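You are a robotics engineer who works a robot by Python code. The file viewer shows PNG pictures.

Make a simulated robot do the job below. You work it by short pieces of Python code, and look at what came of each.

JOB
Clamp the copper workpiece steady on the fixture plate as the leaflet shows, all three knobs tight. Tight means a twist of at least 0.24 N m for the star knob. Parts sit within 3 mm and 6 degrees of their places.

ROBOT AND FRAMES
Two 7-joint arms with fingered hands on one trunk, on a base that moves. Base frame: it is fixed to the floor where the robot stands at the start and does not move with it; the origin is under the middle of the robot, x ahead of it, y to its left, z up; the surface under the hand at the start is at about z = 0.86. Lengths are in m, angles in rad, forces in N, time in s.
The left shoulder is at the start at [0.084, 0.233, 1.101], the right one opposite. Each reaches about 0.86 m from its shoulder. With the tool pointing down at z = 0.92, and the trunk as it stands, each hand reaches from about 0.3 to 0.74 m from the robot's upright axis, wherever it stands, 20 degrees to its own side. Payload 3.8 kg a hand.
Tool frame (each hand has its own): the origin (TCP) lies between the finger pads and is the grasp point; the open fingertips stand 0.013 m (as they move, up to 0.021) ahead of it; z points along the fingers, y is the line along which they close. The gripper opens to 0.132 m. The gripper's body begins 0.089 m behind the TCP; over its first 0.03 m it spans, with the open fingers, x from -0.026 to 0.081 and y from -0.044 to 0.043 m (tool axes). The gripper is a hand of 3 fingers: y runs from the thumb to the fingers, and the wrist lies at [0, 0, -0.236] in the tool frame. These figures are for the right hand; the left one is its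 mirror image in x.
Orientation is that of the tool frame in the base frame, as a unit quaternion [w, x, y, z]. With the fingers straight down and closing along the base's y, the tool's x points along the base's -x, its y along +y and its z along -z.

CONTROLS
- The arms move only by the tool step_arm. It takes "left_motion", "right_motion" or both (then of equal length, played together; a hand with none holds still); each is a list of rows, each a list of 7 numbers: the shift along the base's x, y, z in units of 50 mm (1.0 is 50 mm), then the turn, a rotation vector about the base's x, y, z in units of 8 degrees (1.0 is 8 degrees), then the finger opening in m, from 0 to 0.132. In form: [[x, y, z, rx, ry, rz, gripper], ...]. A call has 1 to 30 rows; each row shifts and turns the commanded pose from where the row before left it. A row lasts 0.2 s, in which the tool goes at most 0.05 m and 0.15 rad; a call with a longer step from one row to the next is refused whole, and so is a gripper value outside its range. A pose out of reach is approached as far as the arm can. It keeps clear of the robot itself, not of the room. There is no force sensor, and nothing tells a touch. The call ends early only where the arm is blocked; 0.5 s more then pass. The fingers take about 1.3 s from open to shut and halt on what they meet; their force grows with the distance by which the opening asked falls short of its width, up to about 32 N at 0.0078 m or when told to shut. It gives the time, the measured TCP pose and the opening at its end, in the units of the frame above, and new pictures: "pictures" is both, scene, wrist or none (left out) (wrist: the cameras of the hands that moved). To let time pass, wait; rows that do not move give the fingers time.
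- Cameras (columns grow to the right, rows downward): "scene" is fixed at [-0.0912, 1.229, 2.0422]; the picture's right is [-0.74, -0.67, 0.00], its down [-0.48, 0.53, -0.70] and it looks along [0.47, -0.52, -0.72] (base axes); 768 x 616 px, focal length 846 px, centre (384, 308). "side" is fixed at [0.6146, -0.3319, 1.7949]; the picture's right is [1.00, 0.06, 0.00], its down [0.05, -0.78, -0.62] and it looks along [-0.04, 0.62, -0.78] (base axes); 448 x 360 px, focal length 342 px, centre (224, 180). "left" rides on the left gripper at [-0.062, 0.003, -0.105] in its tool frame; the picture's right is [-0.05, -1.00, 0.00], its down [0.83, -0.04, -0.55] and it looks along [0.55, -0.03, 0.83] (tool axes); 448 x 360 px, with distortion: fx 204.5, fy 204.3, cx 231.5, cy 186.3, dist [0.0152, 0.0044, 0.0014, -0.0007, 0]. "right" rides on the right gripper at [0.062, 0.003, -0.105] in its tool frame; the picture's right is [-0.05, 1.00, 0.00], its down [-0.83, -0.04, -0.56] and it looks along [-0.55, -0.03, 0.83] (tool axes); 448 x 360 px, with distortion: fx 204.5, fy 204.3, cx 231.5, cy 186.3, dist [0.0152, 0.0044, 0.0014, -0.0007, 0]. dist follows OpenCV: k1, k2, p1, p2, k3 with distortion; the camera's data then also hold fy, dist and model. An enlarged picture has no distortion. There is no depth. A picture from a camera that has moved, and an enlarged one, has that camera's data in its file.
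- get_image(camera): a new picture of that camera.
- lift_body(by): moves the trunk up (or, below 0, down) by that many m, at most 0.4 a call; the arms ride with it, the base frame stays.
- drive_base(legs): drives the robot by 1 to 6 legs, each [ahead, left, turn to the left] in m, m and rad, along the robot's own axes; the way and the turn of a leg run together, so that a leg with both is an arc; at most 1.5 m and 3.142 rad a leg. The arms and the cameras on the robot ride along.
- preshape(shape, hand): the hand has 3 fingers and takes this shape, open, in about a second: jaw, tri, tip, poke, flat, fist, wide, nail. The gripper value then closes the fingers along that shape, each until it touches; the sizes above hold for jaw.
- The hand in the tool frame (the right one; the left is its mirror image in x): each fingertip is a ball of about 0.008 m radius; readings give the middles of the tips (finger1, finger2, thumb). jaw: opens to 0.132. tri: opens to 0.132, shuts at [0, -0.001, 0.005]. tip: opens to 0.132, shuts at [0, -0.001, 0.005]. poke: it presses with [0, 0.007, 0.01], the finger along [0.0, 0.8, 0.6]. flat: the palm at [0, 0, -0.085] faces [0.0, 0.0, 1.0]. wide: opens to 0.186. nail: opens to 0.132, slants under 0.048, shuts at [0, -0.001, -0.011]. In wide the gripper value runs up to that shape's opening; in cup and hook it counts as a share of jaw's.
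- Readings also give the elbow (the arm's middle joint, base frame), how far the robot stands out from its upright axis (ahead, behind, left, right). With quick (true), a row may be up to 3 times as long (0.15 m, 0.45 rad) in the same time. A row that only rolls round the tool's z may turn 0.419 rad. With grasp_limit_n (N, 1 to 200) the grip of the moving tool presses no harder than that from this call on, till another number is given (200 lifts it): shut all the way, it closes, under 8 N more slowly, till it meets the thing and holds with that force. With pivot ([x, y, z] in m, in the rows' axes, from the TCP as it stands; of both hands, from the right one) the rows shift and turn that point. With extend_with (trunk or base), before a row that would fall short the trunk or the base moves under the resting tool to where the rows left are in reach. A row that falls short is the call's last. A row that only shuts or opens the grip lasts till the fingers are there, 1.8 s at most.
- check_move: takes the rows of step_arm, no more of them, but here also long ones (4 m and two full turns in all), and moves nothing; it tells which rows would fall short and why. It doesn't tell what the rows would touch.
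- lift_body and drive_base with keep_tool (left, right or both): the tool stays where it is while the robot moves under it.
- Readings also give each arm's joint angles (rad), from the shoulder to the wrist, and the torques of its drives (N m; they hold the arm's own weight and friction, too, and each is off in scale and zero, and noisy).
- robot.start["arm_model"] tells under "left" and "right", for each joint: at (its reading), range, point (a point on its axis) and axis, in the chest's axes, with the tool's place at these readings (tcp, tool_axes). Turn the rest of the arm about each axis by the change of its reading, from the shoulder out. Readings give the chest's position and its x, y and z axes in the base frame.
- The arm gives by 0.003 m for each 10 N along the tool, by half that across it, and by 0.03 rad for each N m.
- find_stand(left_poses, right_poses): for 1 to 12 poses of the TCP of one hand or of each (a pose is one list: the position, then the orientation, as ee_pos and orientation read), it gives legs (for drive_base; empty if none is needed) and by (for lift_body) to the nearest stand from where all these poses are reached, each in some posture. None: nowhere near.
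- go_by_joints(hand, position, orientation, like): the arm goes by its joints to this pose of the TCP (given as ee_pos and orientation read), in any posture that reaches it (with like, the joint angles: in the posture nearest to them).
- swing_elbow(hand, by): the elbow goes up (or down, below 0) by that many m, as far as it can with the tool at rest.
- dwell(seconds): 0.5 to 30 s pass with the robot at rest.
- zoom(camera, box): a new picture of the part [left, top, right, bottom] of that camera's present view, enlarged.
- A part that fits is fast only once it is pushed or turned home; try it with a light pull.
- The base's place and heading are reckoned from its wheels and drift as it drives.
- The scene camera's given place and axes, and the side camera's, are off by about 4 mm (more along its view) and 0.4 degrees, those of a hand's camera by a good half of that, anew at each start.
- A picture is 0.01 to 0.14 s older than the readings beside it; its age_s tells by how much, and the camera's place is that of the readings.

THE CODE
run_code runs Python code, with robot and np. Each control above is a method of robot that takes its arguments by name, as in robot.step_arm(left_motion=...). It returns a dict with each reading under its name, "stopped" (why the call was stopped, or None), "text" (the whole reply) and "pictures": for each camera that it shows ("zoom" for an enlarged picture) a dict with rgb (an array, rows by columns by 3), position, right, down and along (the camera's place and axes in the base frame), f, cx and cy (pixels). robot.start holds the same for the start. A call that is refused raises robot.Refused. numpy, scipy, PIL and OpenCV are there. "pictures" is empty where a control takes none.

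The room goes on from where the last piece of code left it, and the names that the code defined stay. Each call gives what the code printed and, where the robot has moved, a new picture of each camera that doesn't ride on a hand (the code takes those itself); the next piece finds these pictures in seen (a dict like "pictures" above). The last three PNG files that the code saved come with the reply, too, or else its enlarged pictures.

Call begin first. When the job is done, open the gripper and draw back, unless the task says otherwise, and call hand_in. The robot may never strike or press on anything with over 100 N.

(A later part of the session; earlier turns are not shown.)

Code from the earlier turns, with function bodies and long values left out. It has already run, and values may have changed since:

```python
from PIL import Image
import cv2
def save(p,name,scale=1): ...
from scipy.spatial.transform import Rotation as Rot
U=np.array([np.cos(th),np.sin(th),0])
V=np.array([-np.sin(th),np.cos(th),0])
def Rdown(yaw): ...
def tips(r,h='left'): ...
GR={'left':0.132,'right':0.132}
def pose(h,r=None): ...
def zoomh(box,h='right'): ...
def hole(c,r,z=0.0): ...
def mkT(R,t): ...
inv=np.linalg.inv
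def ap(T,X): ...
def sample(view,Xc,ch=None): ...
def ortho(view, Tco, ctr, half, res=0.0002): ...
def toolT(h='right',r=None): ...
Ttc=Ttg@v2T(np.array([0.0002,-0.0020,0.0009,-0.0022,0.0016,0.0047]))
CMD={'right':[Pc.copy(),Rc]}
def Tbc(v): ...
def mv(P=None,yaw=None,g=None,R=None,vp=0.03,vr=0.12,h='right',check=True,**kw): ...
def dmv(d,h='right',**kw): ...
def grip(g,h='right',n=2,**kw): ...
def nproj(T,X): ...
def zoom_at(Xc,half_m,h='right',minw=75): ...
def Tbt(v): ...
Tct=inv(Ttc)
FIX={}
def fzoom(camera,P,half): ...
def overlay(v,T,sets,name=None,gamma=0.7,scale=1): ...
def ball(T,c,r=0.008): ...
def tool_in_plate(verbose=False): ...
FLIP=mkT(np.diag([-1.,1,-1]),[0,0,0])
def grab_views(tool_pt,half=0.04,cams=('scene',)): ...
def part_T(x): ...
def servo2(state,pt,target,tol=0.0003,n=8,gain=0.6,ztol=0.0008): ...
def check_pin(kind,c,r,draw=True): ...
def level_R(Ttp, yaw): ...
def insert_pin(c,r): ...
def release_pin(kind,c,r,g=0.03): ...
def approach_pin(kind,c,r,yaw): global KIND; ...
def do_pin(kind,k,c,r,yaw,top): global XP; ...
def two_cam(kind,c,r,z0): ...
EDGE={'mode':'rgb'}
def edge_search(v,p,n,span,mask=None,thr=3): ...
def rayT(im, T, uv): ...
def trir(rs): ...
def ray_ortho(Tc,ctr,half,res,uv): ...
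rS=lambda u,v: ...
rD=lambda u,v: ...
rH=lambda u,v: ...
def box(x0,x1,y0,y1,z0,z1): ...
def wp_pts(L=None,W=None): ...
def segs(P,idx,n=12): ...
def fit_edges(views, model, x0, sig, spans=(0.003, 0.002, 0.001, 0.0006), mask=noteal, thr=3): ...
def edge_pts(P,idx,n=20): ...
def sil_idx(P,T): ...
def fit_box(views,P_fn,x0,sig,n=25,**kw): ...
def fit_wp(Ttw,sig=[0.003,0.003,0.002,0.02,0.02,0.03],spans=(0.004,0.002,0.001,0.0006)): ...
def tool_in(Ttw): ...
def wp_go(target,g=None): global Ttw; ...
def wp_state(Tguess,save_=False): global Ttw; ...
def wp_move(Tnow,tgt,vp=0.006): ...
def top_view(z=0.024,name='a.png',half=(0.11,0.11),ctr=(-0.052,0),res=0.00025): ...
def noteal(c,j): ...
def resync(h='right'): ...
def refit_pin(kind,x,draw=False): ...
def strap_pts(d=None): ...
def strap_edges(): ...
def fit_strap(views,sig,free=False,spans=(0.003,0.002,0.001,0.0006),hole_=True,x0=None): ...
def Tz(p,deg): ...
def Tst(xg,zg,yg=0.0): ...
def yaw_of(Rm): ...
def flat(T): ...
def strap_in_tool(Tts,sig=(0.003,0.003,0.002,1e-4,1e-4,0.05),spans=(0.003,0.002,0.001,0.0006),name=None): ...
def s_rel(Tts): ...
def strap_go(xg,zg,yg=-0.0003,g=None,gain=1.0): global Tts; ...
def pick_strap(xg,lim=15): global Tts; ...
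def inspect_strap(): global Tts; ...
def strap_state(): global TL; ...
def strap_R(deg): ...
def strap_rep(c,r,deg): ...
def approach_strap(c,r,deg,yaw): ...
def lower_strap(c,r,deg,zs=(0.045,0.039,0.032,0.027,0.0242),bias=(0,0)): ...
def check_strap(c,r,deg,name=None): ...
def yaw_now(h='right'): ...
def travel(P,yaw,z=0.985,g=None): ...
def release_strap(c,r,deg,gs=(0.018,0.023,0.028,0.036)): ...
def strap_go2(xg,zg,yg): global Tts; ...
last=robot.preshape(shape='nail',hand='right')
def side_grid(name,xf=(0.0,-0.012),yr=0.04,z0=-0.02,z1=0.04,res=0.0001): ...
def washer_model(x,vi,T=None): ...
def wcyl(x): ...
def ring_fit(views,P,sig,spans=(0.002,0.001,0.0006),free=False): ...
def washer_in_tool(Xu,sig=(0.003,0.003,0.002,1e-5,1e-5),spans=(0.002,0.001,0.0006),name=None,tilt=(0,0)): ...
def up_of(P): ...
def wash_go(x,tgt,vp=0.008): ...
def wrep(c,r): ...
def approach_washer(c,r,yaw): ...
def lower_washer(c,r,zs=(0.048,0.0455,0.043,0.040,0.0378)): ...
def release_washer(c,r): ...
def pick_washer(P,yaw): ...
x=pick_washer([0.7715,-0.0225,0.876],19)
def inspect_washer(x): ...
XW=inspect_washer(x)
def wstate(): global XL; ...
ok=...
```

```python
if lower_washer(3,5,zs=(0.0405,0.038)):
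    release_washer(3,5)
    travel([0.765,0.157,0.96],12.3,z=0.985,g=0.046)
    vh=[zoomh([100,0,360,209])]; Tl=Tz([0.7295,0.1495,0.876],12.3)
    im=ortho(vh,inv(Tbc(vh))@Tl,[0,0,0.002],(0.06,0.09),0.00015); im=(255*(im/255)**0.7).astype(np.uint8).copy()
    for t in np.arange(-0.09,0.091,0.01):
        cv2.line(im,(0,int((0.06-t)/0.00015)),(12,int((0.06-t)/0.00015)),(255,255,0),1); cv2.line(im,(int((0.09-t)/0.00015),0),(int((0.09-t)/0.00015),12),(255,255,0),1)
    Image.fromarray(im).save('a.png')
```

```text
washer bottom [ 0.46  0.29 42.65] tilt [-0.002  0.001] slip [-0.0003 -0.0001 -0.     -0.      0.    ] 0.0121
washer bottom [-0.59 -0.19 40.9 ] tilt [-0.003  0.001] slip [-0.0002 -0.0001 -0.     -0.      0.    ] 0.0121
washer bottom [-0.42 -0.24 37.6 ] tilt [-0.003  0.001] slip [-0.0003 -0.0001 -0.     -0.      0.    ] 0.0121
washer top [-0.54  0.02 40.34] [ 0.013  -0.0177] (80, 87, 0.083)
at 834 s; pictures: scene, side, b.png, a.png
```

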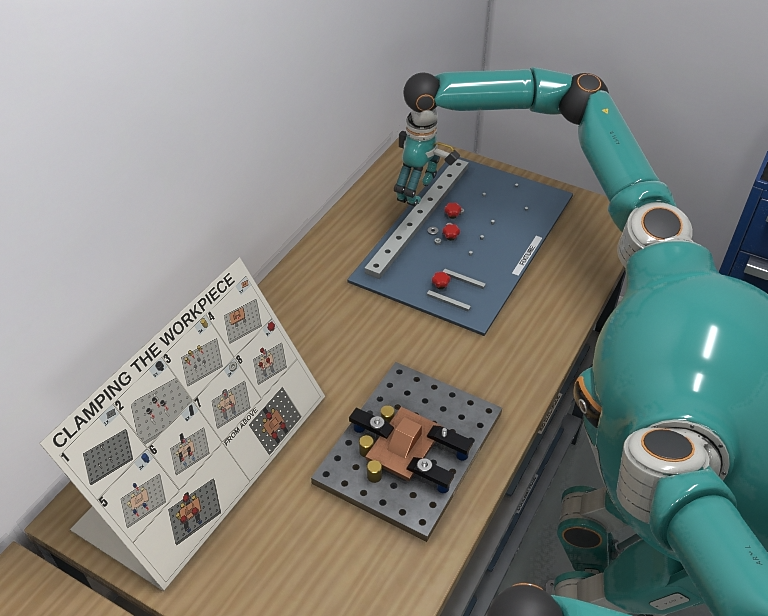

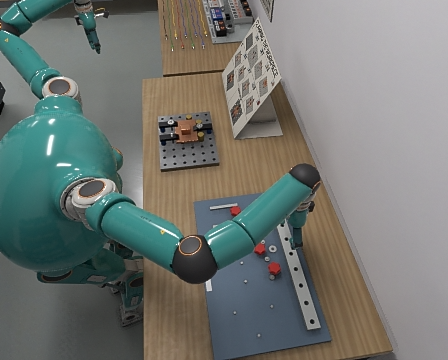

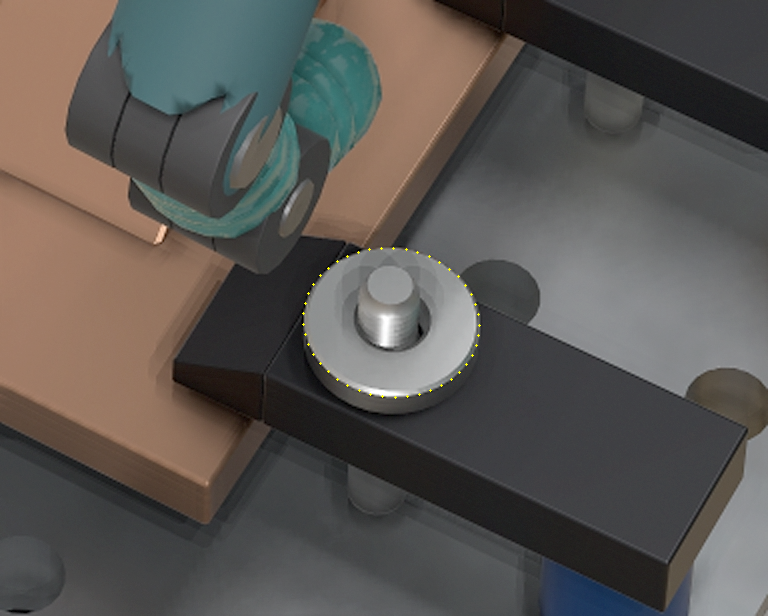

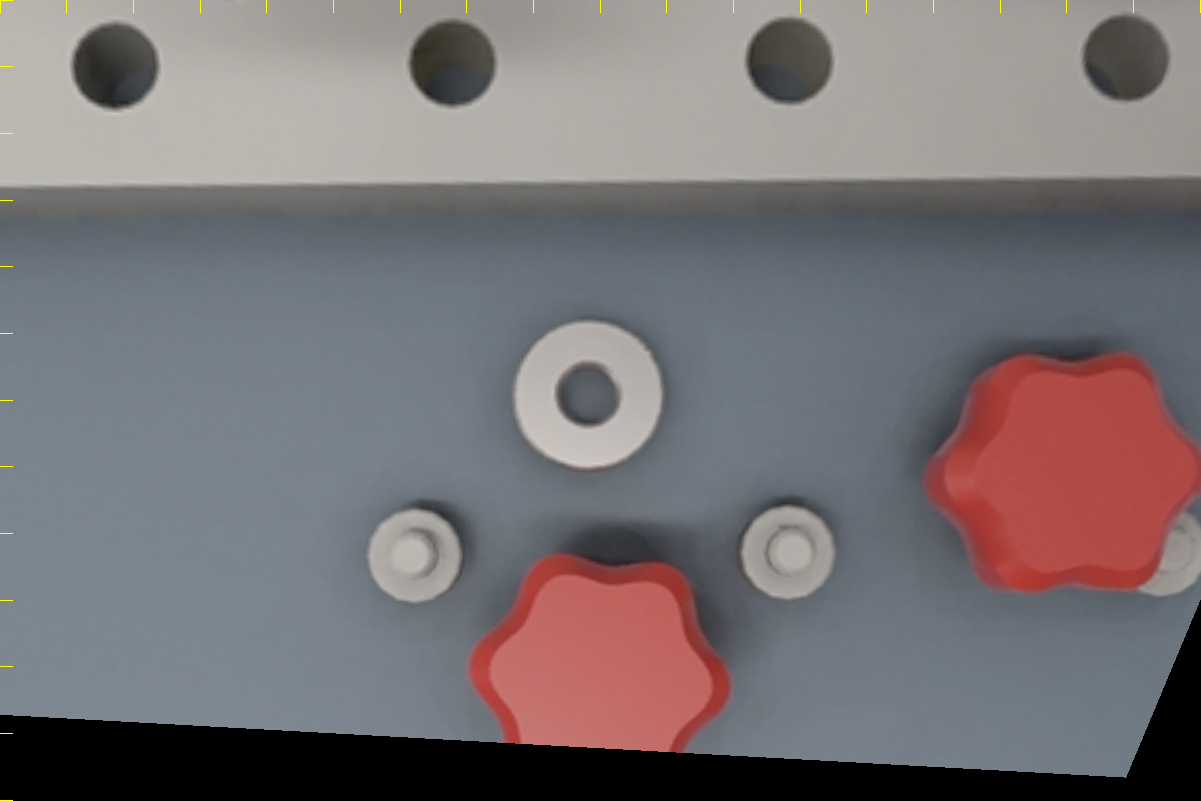

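```python
last=robot.preshape(shape='jaw',hand='right'); GR['right']=0.132; grip(0.09,n=4,grasp_limit_n=200); tb=tips(last,'right')[2]; print(tips(last,'right'))
Rt=Rot.from_rotvec(U*np.radians(12))*Rdown(np.radians(12.3)); print('finger above thumb',Rt.apply(tips(last,'right')[0]-tb))
W1=np.array([0.7298,0.1513,0.876])
resync(); mv(W1+[0,0,0.05]-Rt.apply(tb),R=Rt); mv(W1+[0,0,0.022]-Rt.apply(tb),vp=0.01)
def washer_base(P,name=None):
    vh=zoom_at(ap(Tct@inv(toolT()),P),0.03); T=inv(Tbc(vh))
    x,i_=fit_edges([(vh,T)],washer_model,list(P)+[0,0],[0.004,0.004,1e-6,1e-5,1e-5],spans=(0.004,0.002,0.001,0.0006),thr=2)
    th_=ap(Tbt(vh),tb)
    if name: overlay(vh,T,[washer_model(x,0)[0],ball(T,th_)],name,scale=1.6,gamma=0.7)
    print('washer',x[:3],i_,'thumb-washer',th_-x[:3]); return x[:3],th_
w,t_=washer_base(W1,'a.png')
```

```text
[[ 0.0122  0.053   0.0055]
 [-0.012   0.0526  0.0053]
 [-0.0005 -0.0541  0.0036]]
finger above thumb [-0.0348  0.1     0.0204]
washer [0.7307 0.1487 0.876 ] (31, 37, 0.04) thumb-washer [-0.003   0.0021  0.021 ]
at 839 s; pictures: scene, side, a.png
```

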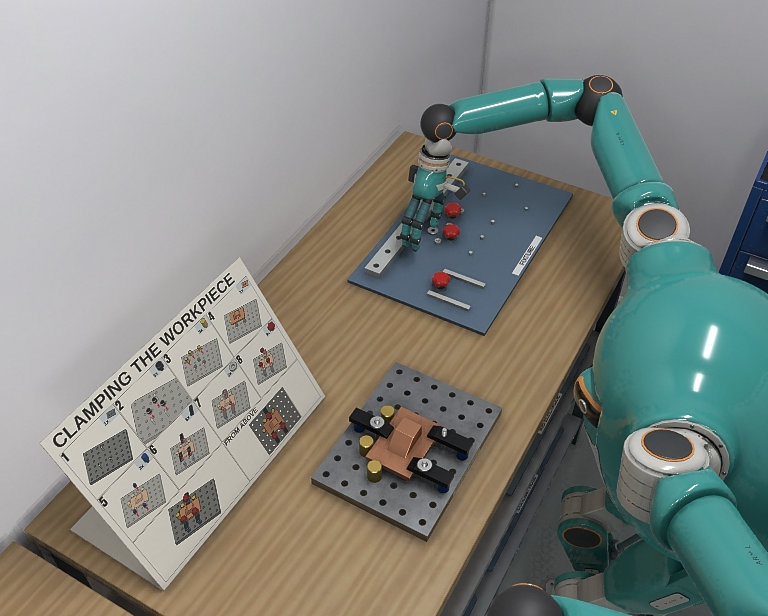

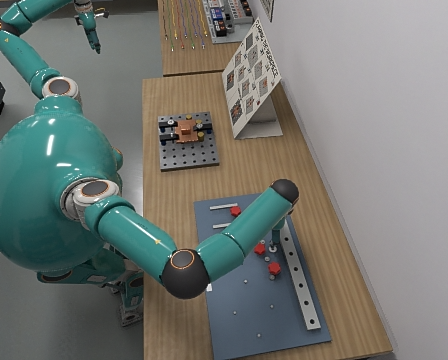

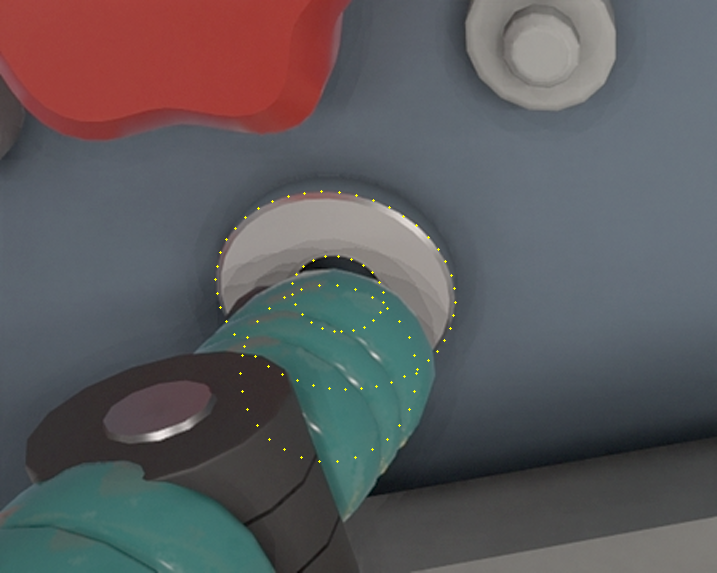

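```python
dmv([0.0035,-0.003,-0.010],vp=0.005); w,t_=washer_base(w)
d=w+[0,0,0.0058]-t_; print(d); assert np.linalg.norm(d)<0.009
dmv([d[0]*0.5,d[1]*0.5,d[2]],vp=0.002); print(tips(last,'right')[2]); w2,t_=washer_base(w,'a.png')
dmv(V*0.012,vp=0.004); print(tips(last,'right')[2]); w2,t_=washer_base(w+V*0.012,'b.png')
```

```text
washer [0.7294 0.1501 0.876 ] (30, 34, 0.091) thumb-washer [ 0.0019 -0.0018  0.0096]
[-0.0019  0.0018 -0.0038]
[-0.0005 -0.0541  0.0036]
washer [0.7307 0.1485 0.876 ] (23, 29, 0.08) thumb-washer [ 0.0002 -0.      0.0104]
[ 0.0004 -0.0562  0.0035]
washer [0.7292 0.1612 0.876 ] (9, 15, 0.117) thumb-washer [ 0.0002 -0.0011  0.0092]
at 842 s; pictures: scene, side, a.png, b.png
```

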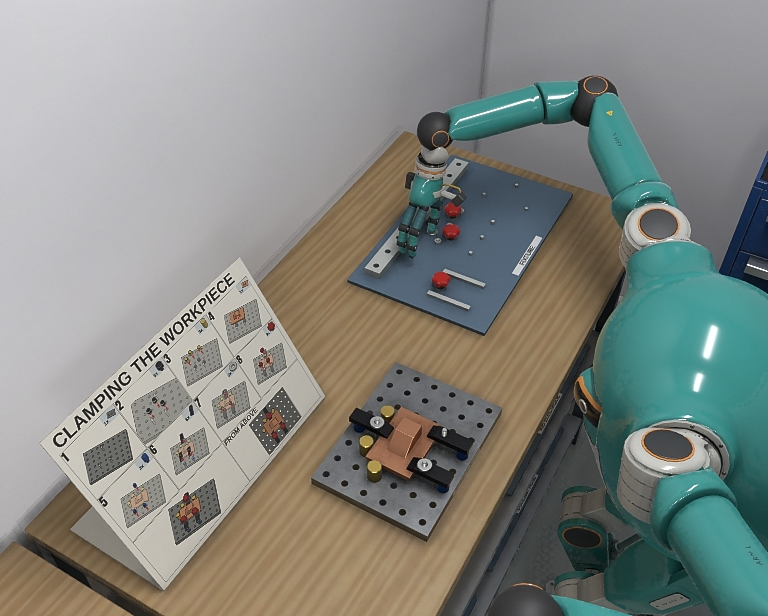

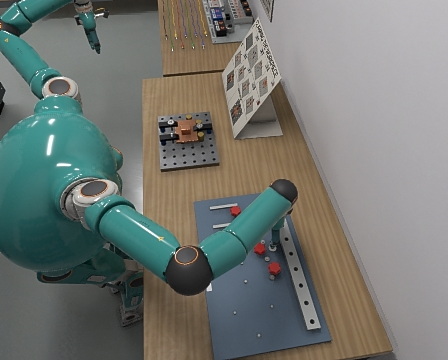

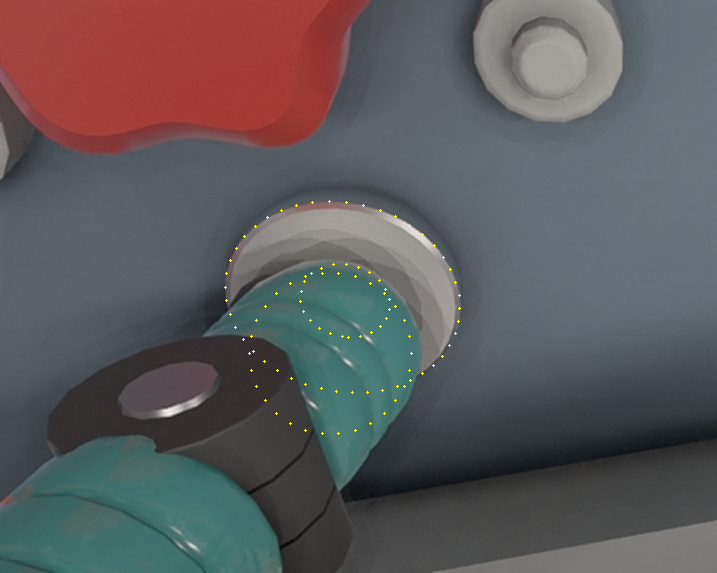

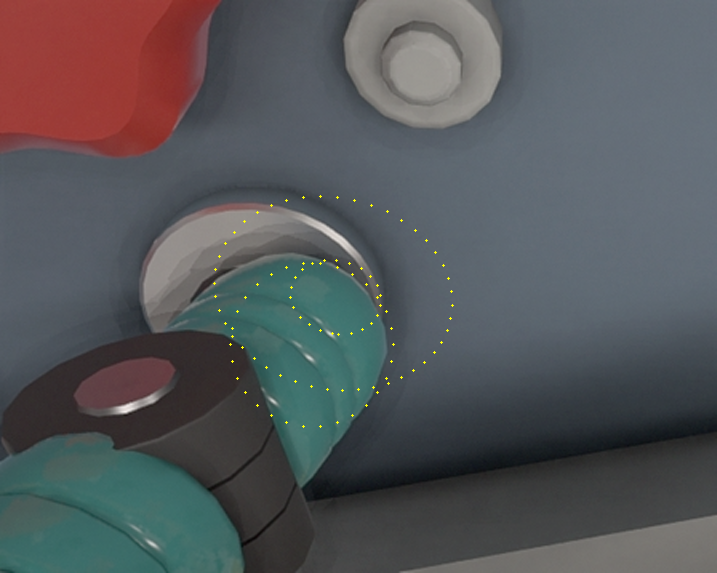

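```python
dmv([0,0,0.012],vp=0.004); resync(); dmv(-V*0.026,vp=0.008); tb=tips(last,'right')[2]
w,t_=washer_base(w+V*0.0045); 
d=w-V*0.0205+[0,0,0.0065]-t_; print(d); assert np.linalg.norm(d[:2])<0.008
dmv([d[0],d[1],0],vp=0.004); dmv([0,0,d[2]],vp=0.003); w,t_=washer_base(w)
dmv(V*0.013+U*((w-t_)@U),vp=0.003); w,t_=washer_base(w+V*0.009,'b.png')
```

```text
washer [0.7284 0.1554 0.876 ] (54, 60, 0.144) thumb-washer [ 0.0038 -0.0194  0.0188]
[ 0.0005 -0.0007 -0.0123]
washer [0.7286 0.1556 0.876 ] (58, 63, 0.151) thumb-washer [ 0.0042 -0.0208  0.0072]
washer [0.7281 0.1662 0.876 ] (9, 16, 0.116) thumb-washer [ 0.001  -0.0186  0.0069]
at 848 s; pictures: scene, side, b.png
```

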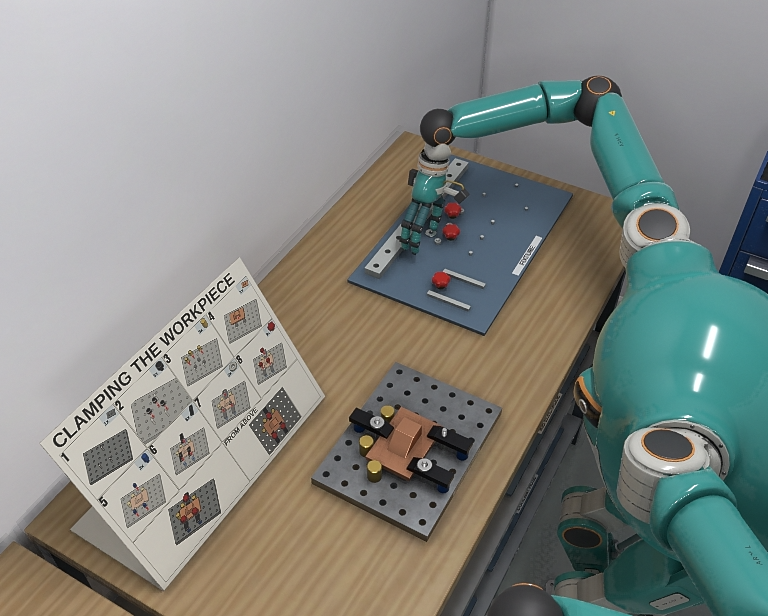

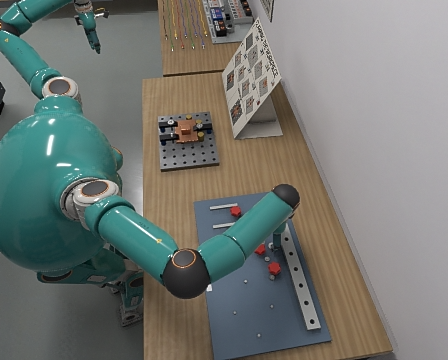

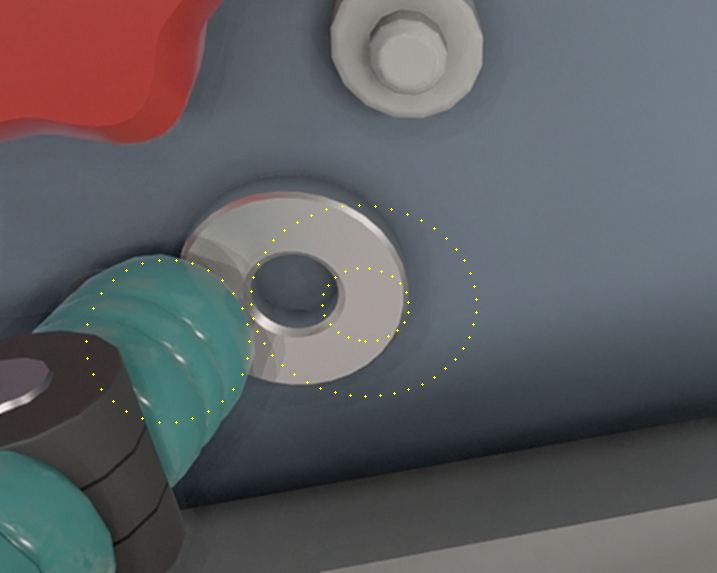

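```python
def washer_base(P,name=None,search=0.008):
    vh=zoom_at(ap(Tct@inv(toolT()),P),0.03); T=inv(Tbc(vh)); best=None
    for dv in np.arange(-search,search+1e-6,0.004):
        x,i_=fit_edges([(vh,T)],washer_model,list(P+V*dv)+[0,0],[0.004,0.004,1e-6,1e-5,1e-5],spans=(0.003,0.0015,0.0006),thr=2)
        if best is None or i_[0]>best[1][0]: best=(x,i_)
    x,i_=best; th_=ap(Tbt(vh),tips(last,'right')[2])
    if name: overlay(vh,T,[washer_model(x,0)[0],ball(T,th_)],name,scale=1.3,gamma=0.7)
    d=th_-x[:3]; print('washer',x[:3],i_,'thumb-washer u,v,z',np.round([d@U,d@V,d[2]],4)); return x[:3],th_
dmv(-V*0.007,vp=0.003); dmv([0,0,-0.0017],vp=0.002); w,t_=washer_base(w-V*0.007)
for k in range(3):
    dmv(V*0.014+U*np.clip((w-t_)@U,-0.003,0.003),vp=0.003); w,t_=washer_base(np.r_[(t_+V*0.028)[:2],0.876],'b.png')
    if abs((t_-w)@U)>0.005 or (t_-w)@V>-0.009: break
```

```text
washer [0.7287 0.1597 0.876 ] (58, 63, 0.118) thumb-washer u,v,z [-0.0007 -0.0179  0.0057]
washer [0.7248 0.1727 0.876 ] (42, 57, 0.134) thumb-washer u,v,z [ 0.0017 -0.0173  0.0037]
washer [0.7233 0.1865 0.876 ] (46, 58, 0.153) thumb-washer u,v,z [-0.0009 -0.0169  0.0044]
washer [0.7236 0.1987 0.876 ] (50, 56, 0.115) thumb-washer u,v,z [-0.0027 -0.0163  0.0055]
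at 853 s; pictures: scene, side, b.png
```

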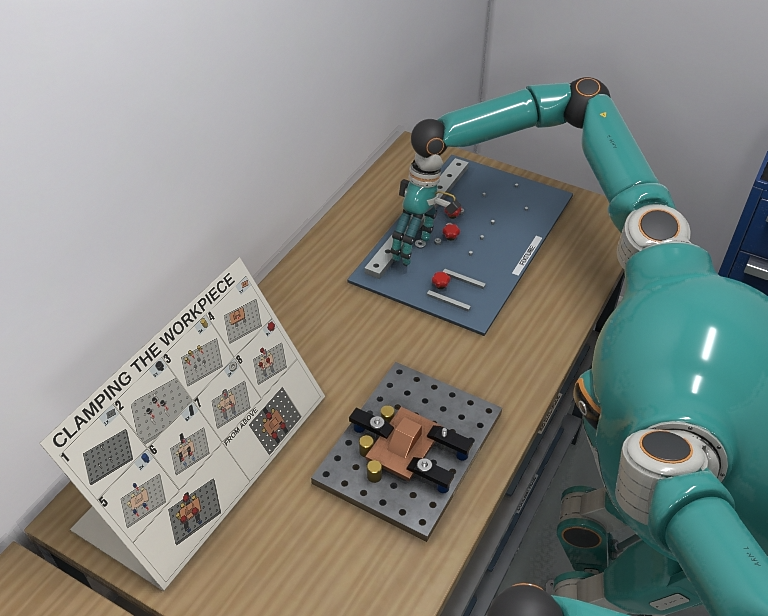

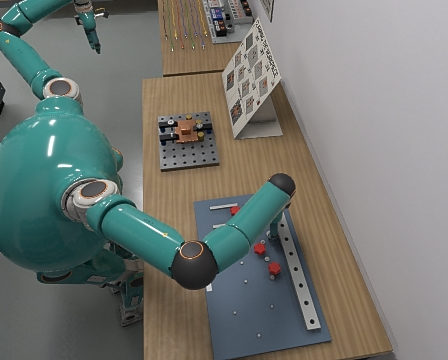

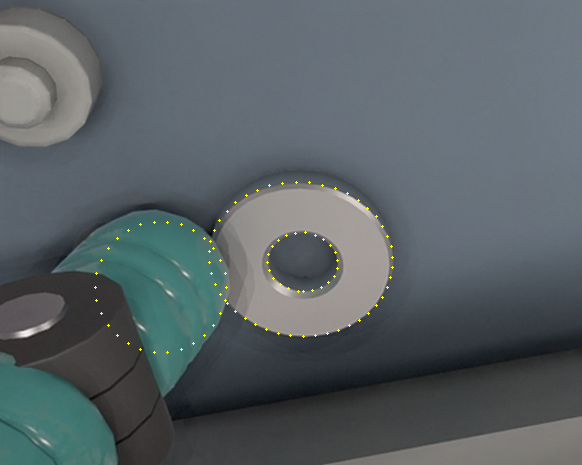

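```python
dmv(-V*0.004,vp=0.004); dmv([0,0,0.08],vp=0.015); mv(yaw=21)
last=robot.preshape(shape='nail',hand='right'); GR['right']=0.132; grip(0.033,n=4)
WD=[0.0113,0.005,0.0043]
x=pick_washer(w,21); WD=[0.0115,0.005,0.0044]; XW=inspect_washer(x)
print(approach_washer(5,5,190)); washer_in_tool(XL[:3],name='a.png')
```

```text
[-0.0008  0.0002 -0.0358  0.      0.    ] (58, 65, 0.078)
washer in tool [ 0.0002  0.0017 -0.0117] (57, 64, 0.071) by reading z -0.0112 [-0.011  -0.0112 -0.0121]
washer in tool [-0.0007  0.0025  0.003 ] (62, 66, 0.078) by reading z 0.0023 [-0.011  -0.0112 -0.0121]
washer in tool [-0.0008  0.0002  0.0056] (58, 64, 0.09) by reading z 0.0048 [-0.011  -0.0112 -0.0121]
washer in tool [-0.001   0.0012  0.0071] (58, 64, 0.084) by reading z 0.0061 [-0.011  -0.0112 -0.0121]
washer in tool [0.0002 0.0007 0.0081] (57, 61, 0.086) by reading z 0.0079 [-0.011  -0.0112 -0.0121]
0.0131 [ 0.0118  0.0123 -0.0107 -0.0127  0.0136 -0.0098  0.0003 -0.0176 -0.0125]
lifted [-0.0003 -0.0004  0.0085  0.     -0.    ] (49, 50, 0.074) 0.0123
washer in hand [ 0.0015 -0.0006  0.0059 -0.0009 -0.0394] (81, 92, 0.089)
  err mm [  1.02  -2.08 -10.48] tilt [-0.003  0.006]
  err mm [ 0.64  0.07 -0.41] tilt [-0.003  0.004]
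  err mm [ 0.64  0.07 -7.41] tilt [-0.003  0.004]
  err mm [-0.24 -0.21 -0.49] tilt [-0.004  0.005]
True
at 882 s; pictures: scene, side, c.png, a.png
```

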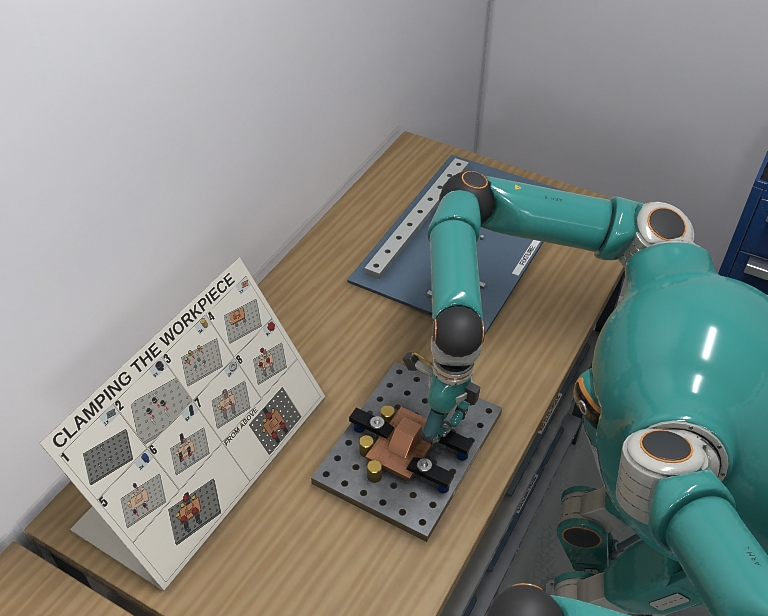

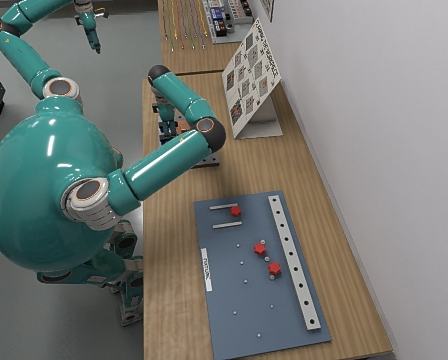

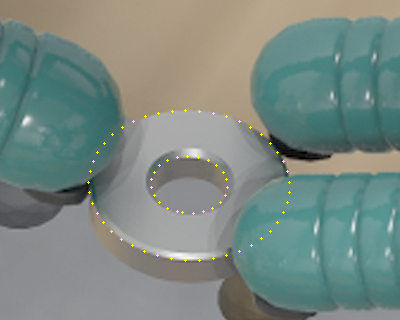

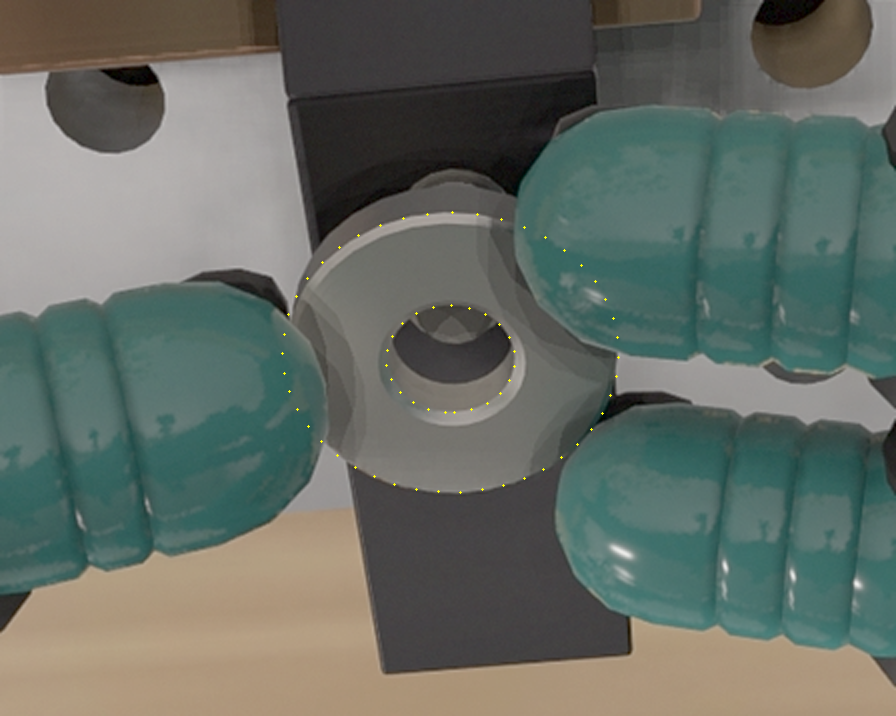

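```python
if lower_washer(5,5,zs=(0.048,0.0455,0.043,0.0405,0.038)): release_washer(5,5)
else: washer_in_tool(XL[:3],name='a.png')
```

```text
washer bottom [ 0.25  0.18 51.49] tilt [-0.004  0.005] slip [-0.  0. -0.  0.  0.] 0.0117
washer bottom [ 0.68 -0.85 48.47] tilt [-0.004  0.004] slip [-0. -0. -0.  0.  0.] 0.0117
washer bottom [ 0.37 -0.49 44.86] tilt [-0.003  0.005] slip [-0.0001 -0.0001  0.      0.     -0.    ] 0.0123
washer bottom [ 0.36 -0.45 43.67] tilt [-0.004  0.005] slip [-0.0001 -0.0001  0.      0.     -0.    ] 0.0123
washer bottom [ 0.16 -0.35 39.86] tilt [-0.003  0.005] slip [-0.0001 -0.0001  0.      0.     -0.    ] 0.0122
washer bottom [ 1.04 -0.13 39.07] tilt [-0.004  0.004] slip [-0.0008 -0.0003 -0.      0.      0.    ] 0.0103
washer top [ 0.52  0.19 40.23] [ 0.0126 -0.0157] (81, 85, 0.085)
at 890 s; pictures: scene, side, b.png
```

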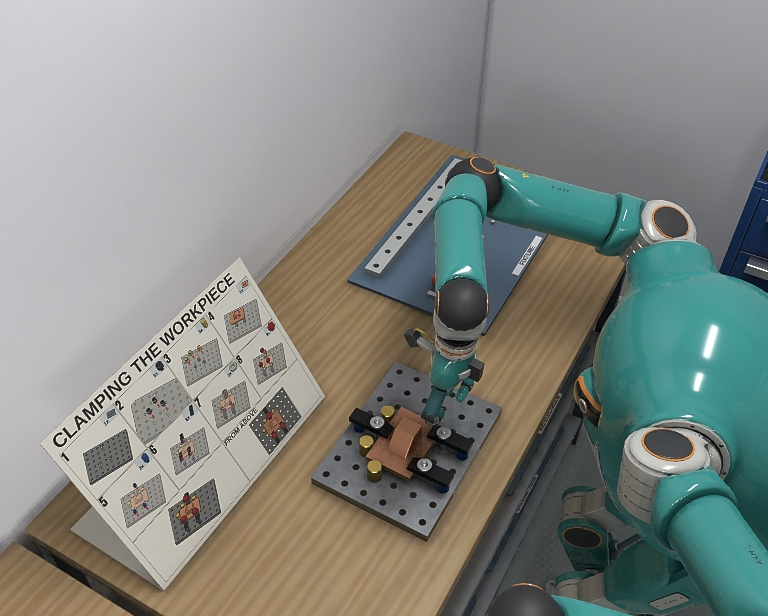

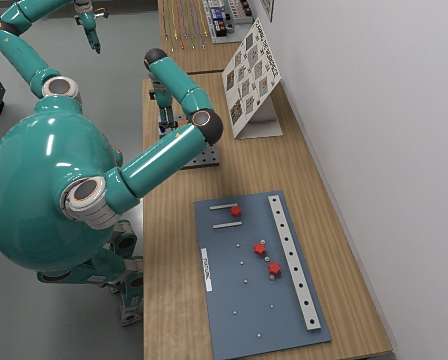

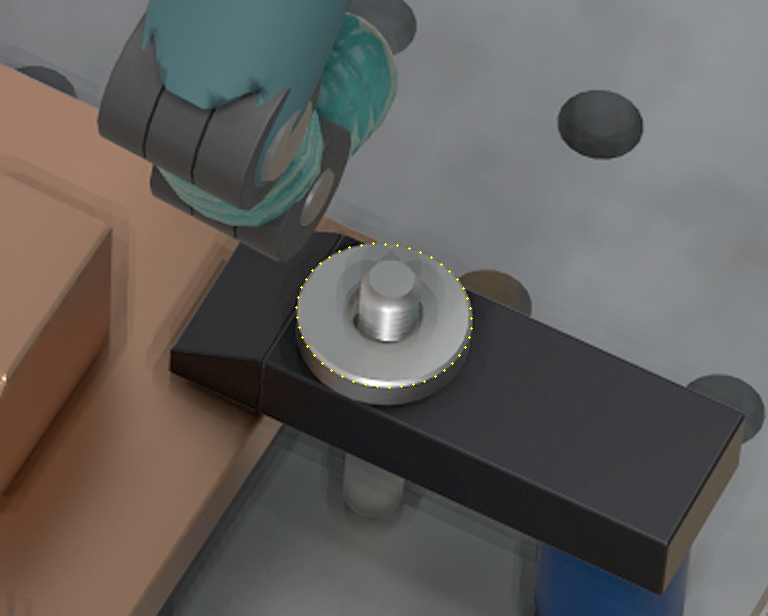

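```python
travel([0.60,0.40,1.0],12.3,z=1.0); last=robot.preshape(shape='jaw',hand='right'); GR['right']=0.132
KP={1:np.array([0.6155,0.2645,0.8945]),2:np.array([0.690,0.139,0.8945]),3:np.array([0.731,0.081,0.8945])}
mv([0.75,0.15,0.98],12.3,g=0.1)
vk=zoom_at(ap(Tct@inv(toolT()),KP[2]),0.028); Tk=inv(Tbc(vk))
im=ortho(vk,Tk,KP[2]-[0,0,0.003],0.025,0.00007); Image.fromarray(im).save('a.png'); print(inv(Tk)[:3,3])
mv([0.55,0.0,1.08],12.3)
kS=fzoom('scene',KP[2]-[0,0,0.01],0.035); kD=fzoom('side',KP[2]-[0,0,0.01],0.04)
overlay(kS,FIX['scene'],[],'b.png',gamma=0.6); overlay(kD,FIX['side'],[],'c.png',gamma=0.6,scale=1.5)
```

```text
[0.6899 0.1393 1.0809]
at 902 s; pictures: scene, side, a.png, b.png, c.png
```

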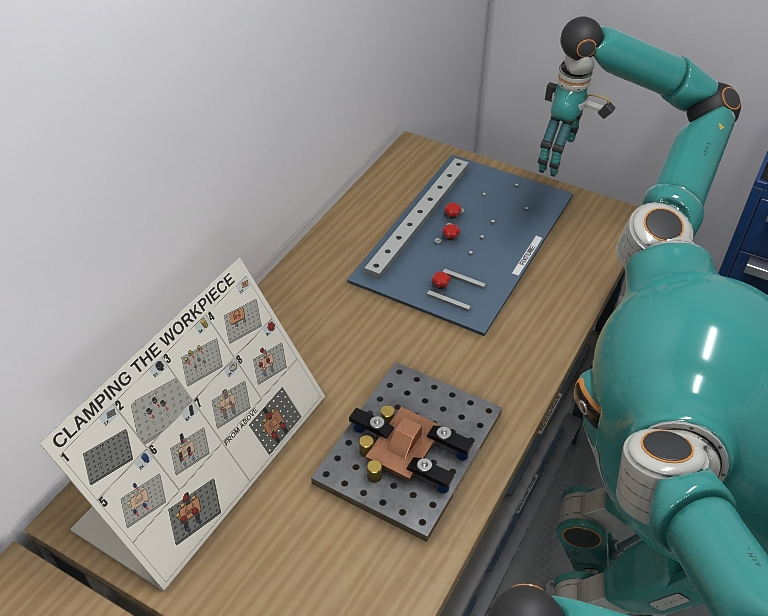

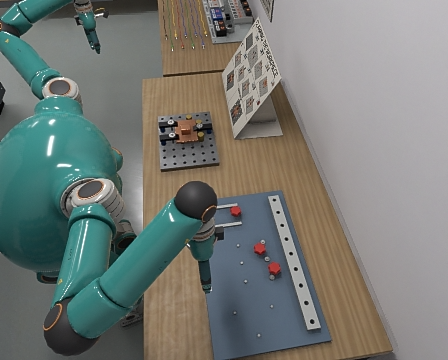

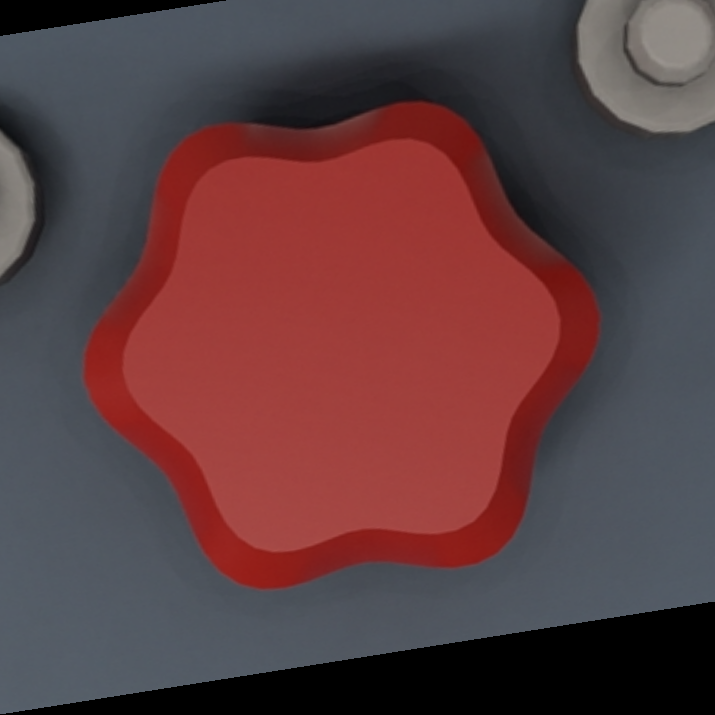

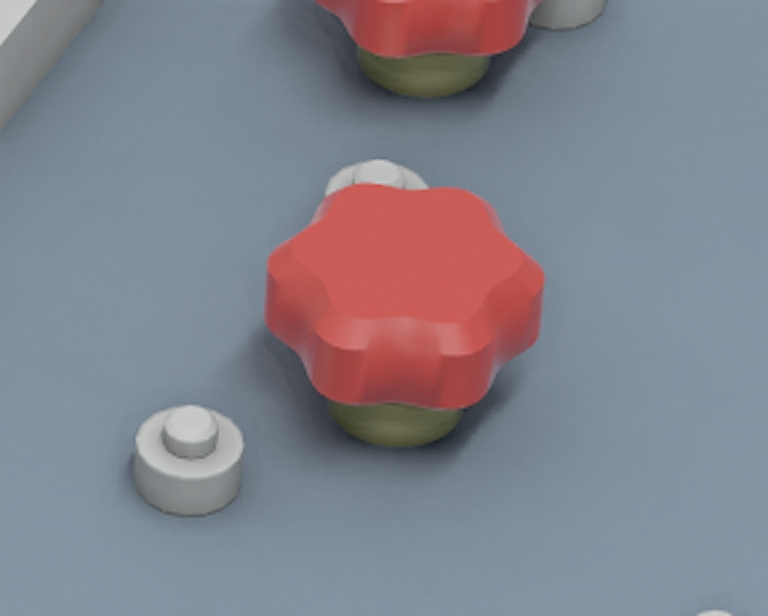

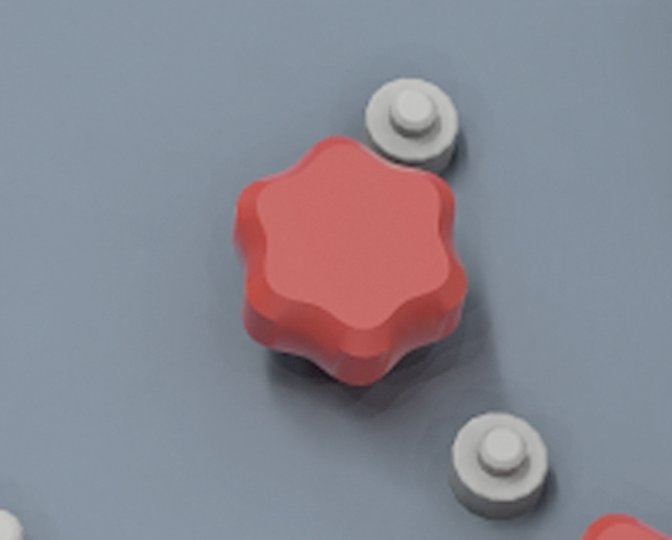

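```python
KD=dict(r0=0.01675,a=0.00135,s=0.84,c=0.0025,hh=0.0125,rh=0.009,H=0.0235)
KA=np.arange(120)*2*np.pi/120
def star(z,s,d):
    r=(d['r0']+d['a']*np.cos(6*KA))*s; return np.stack([r*np.cos(KA),r*np.sin(KA),0*KA+z],-1)
def knob_rings(d): return [star(0,d['s'],d),star(-d['c'],1,d),star(-d['hh'],1,d),np.stack([d['rh']*np.cos(KA),d['rh']*np.sin(KA),0*KA-d['H']],-1)]
def kT(x): return mkT((Rot.from_rotvec([x[3],x[4],0])*Rot.from_euler('z',x[5])).as_matrix(),x[:3])
def knob_sel(T,d,hub):
    rs=knob_rings(d); polys=[nproj(T,r) for r in rs[:3]]+[nproj(T,star(-z,1,d)) for z in (0.006,0.009)]
    dist=ap(T,rs[0])[:,2].mean(); sel=[]
    for k,r in enumerate(rs):
        p=nproj(T,r); ok=np.ones(len(p),bool)
        if k==3:
            polys2=polys+[nproj(T,r+[0,0,0.004])]
            for j,q in enumerate(polys2):
                cq=(q*1e3).astype(np.float32); ok&=np.array([cv2.pointPolygonTest(cq,(float(a*1e3),float(b*1e3)),True) for a,b in p])<-(0.0008/dist*1e3 if j<5 else 0)
            ok&=hub
        else:
            for j,q in enumerate(polys):
                if j==k: continue
                cq=(q*1e3).astype(np.float32); ok&=np.array([cv2.pointPolygonTest(cq,(float(a*1e3),float(b*1e3)),True) for a,b in p])<-0.00005/dist*1e3
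        sel.append(ok)
    return np.concatenate(sel)
def knob_XD(x,d):
    rs=knob_rings(d); T=kT(x); X=np.vstack(rs); D=np.vstack([np.roll(r,1,0)-np.roll(r,-1,0) for r in rs]); D/=np.linalg.norm(D,axis=1)[:,None]
    return ap(T,X),D@T[:3,:3].T
KK=['r0','a','s','c','hh','rh','H']
def fit_knob(views,x0,sig,spans=((0.003,0.002),(0.001,0.0006)),free=False,hub=True):
    x=np.array(list(x0[:6])+([KD[k] for k in KK] if free else []),float); sig=list(sig)+([0.001,0.0005,0.03,0.001,0.002,0.001,0.002] if free else [])
    dd=lambda x:dict(zip(KK,x[6:])) if free else KD
    for sp in spans:
        sels=[knob_sel(T@kT(x),dd(x),hub) for v,T in views]
        def model(x,vi):
            X,D=knob_XD(x,dd(x)); return X[sels[vi]],D[sels[vi]]
        x,i_=fit_edges(views,model,x,sig,spans=sp,thr=2)
    return x,i_
def knob_overlay(v,T,x,name=None,**kw):
    X,_=knob_XD(x,KD); s=knob_sel(T@kT(x),KD,True); s[:120:2]=True
    return overlay(v,T,[X[s]],name,**kw)
def knob_phase(v,T,P):
    # lobe direction and centre from the red mask on the head's mid plane
    ang=np.arange(120)*2*np.pi/120; rr=np.arange(0.012,0.024,0.0002)
    c=sample(v,ap(T,np.array(P)+[0,0,-0.005]+np.stack([np.cos(ang),np.sin(ang),0*ang],-1)[:,None,:]*rr[None,:,None]))
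    red=(c[...,0]>c[...,1]*1.5)&(c[...,0]>c[...,2]*1.5); r=0.012+red.sum(1)*0.0002
    return np.angle((r*np.exp(6j*ang)).sum())/6
ph=knob_phase(vk,Tk,KP[2]+[0.001,0.001,0]); print(np.degrees(ph))
EDGE['mode']='rgb'
x,i_=fit_knob([(kS,FIX['scene']),(kD,FIX['side'])],list(KP[2])+[0,0,ph],[0.003]*3+[1e-5,1e-5,0.1],free=True); print(x,i_)
KD.update(dict(zip(KK,x[6:])))
a=knob_overlay(kS,FIX['scene'],x); b=knob_overlay(kD,FIX['side'],x,scale=616/kD[0]['rgb'].shape[0]); Image.fromarray(np.hstack([a[100:520,150:650],b[100:520,150:650]])).save('a.png')
```

```text
-23.195477488543105
[ 0.6889  0.1395  0.8968 -0.     -0.     -0.4029  0.0165  0.0014  0.845   0.0028  0.012   0.0089  0.0254] (246, 249, 0.073)
at 902 s; pictures: a.png
```

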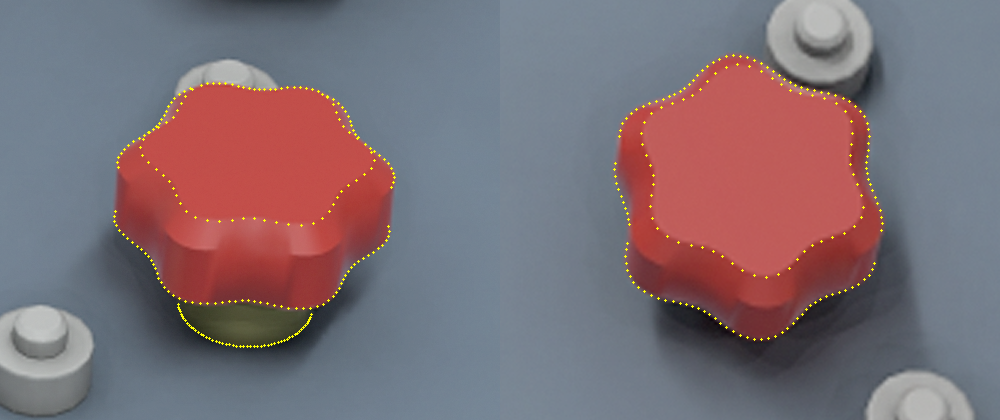

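```python
KX={2:x[:6].copy()}
for k in (1,3):
    a=fzoom('scene',KP[k]-[0,0,0.01],0.035); b=fzoom('side',KP[k]-[0,0,0.01],0.04); best=None
    for ph in np.radians([0,15,30,45]):
        xx,i_=fit_knob([(a,FIX['scene']),(b,FIX['side'])],list(KP[k][:2])+[0.8968,0,0,ph],[0.003,0.003,0.0001,1e-5,1e-5,0.1])
        if best is None or i_[0]>best[1][0]: best=(xx,i_)
    KX[k]=best[0]; print(k,best,np.degrees(best[0][5]))
def knob_in_tool(x0,sig=(0.003,0.003,0.001,1e-5,1e-5,0.1),name=None,spans=((0.003,0.002),(0.001,0.0006))):
    vh=zoom_at(ap(Tct@FLIP,np.array(x0[:3])-[0,0,0.008]),0.028)
    x,i_=fit_knob([(vh,Tct@FLIP)],x0,sig,spans=spans,hub=False)
    if name: knob_overlay(vh,Tct@FLIP,x,name,scale=1.6)
    return x,i_
def knob_go(x,tgt,vp=0.008,g=None):
    d=x[:3]-np.array(tgt); a=(x[5]-np.pi/2+np.pi/6)%(np.pi/3)-np.pi/6; a=a if abs(a)>0.015 else 0
    mv(CMD['right'][0]+(toolT()@FLIP)[:3,:3]@d,R=Rot.from_euler('z',a)*CMD['right'][1],vp=vp,g=g)
    x,i_=knob_in_tool(list(tgt)+[0,0,x[5]-a]); print('knob in tool',x[:3],'lobe %.1f'%(np.degrees(x[5])%60-30),i_); assert i_[0]>40
    return x
KOFF=[0.0,0.0008]
def pick_knob(k,yaw,lim=12):
    P=KX[k][:3]; travel(P+[0,0,0.035],yaw,z=0.985,g=0.05)
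    x,i_=knob_in_tool(list(up_of(P))+[0,0,KX[k][5]-np.radians(yaw)],sig=(0.004,0.004,0.0005,1e-5,1e-5,0.1),spans=((0.005,0.003),(0.002,0.001,0.0006))); print(x,i_); assert i_[0]>70 and np.hypot(*x[:2])<0.008
    x=knob_go(x,KOFF+[-0.015]); x=knob_go(x,KOFF+[0.0018],g=0.046)
    for j in range(2):
        if np.abs(x[:3]-(KOFF+[0.0018])).max()<0.0009: break
        x=knob_go(x,KOFF+[0.0018])
    grip(0.037,n=2); grip(0.0,grasp_limit_n=lim); print(last['right_gripper_width'],tips(last,'right').ravel())
    dmv([0,0,0.016],vp=0.004); x,i_=knob_in_tool(x,name='a.png'); print('lifted',x,i_,last['right_gripper_width']); assert abs(x[2]-0.0018)<0.003
    dmv([0,0,0.02],vp=0.01); return x
x=pick_knob(2,126.9); save(fzoom('scene',pose('right')[0]-[0,0,0.01],0.04)[0],'b.png')
```

```text
1 (array([ 0.6139,  0.2658,  0.8968,  0.    , -0.    , -0.236 ]), (252, 258, 0.075)) -13.521975982517924
3 (array([ 0.73  ,  0.0818,  0.8968, -0.    ,  0.    ,  0.7666]), (256, 258, 0.066)) 43.92343251597662
[-0.0001 -0.0004 -0.035   0.     -0.     -2.6151] (113, 114, 0.042)
knob in tool [ 0.0003  0.0024 -0.015 ] lobe 0.2 (116, 117, 0.038)
knob in tool [0.0005 0.0015 0.002 ] lobe 0.2 (117, 119, 0.045)
0.0285 [ 0.0124  0.0208  0.0054 -0.0125  0.0226  0.0052 -0.0005 -0.0227  0.0037]
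lifted [ 0.0006  0.0016  0.002  -0.     -0.     -2.6235] (96, 101, 0.05) 0.0286
at 914 s; pictures: scene, side, a.png, b.png
```

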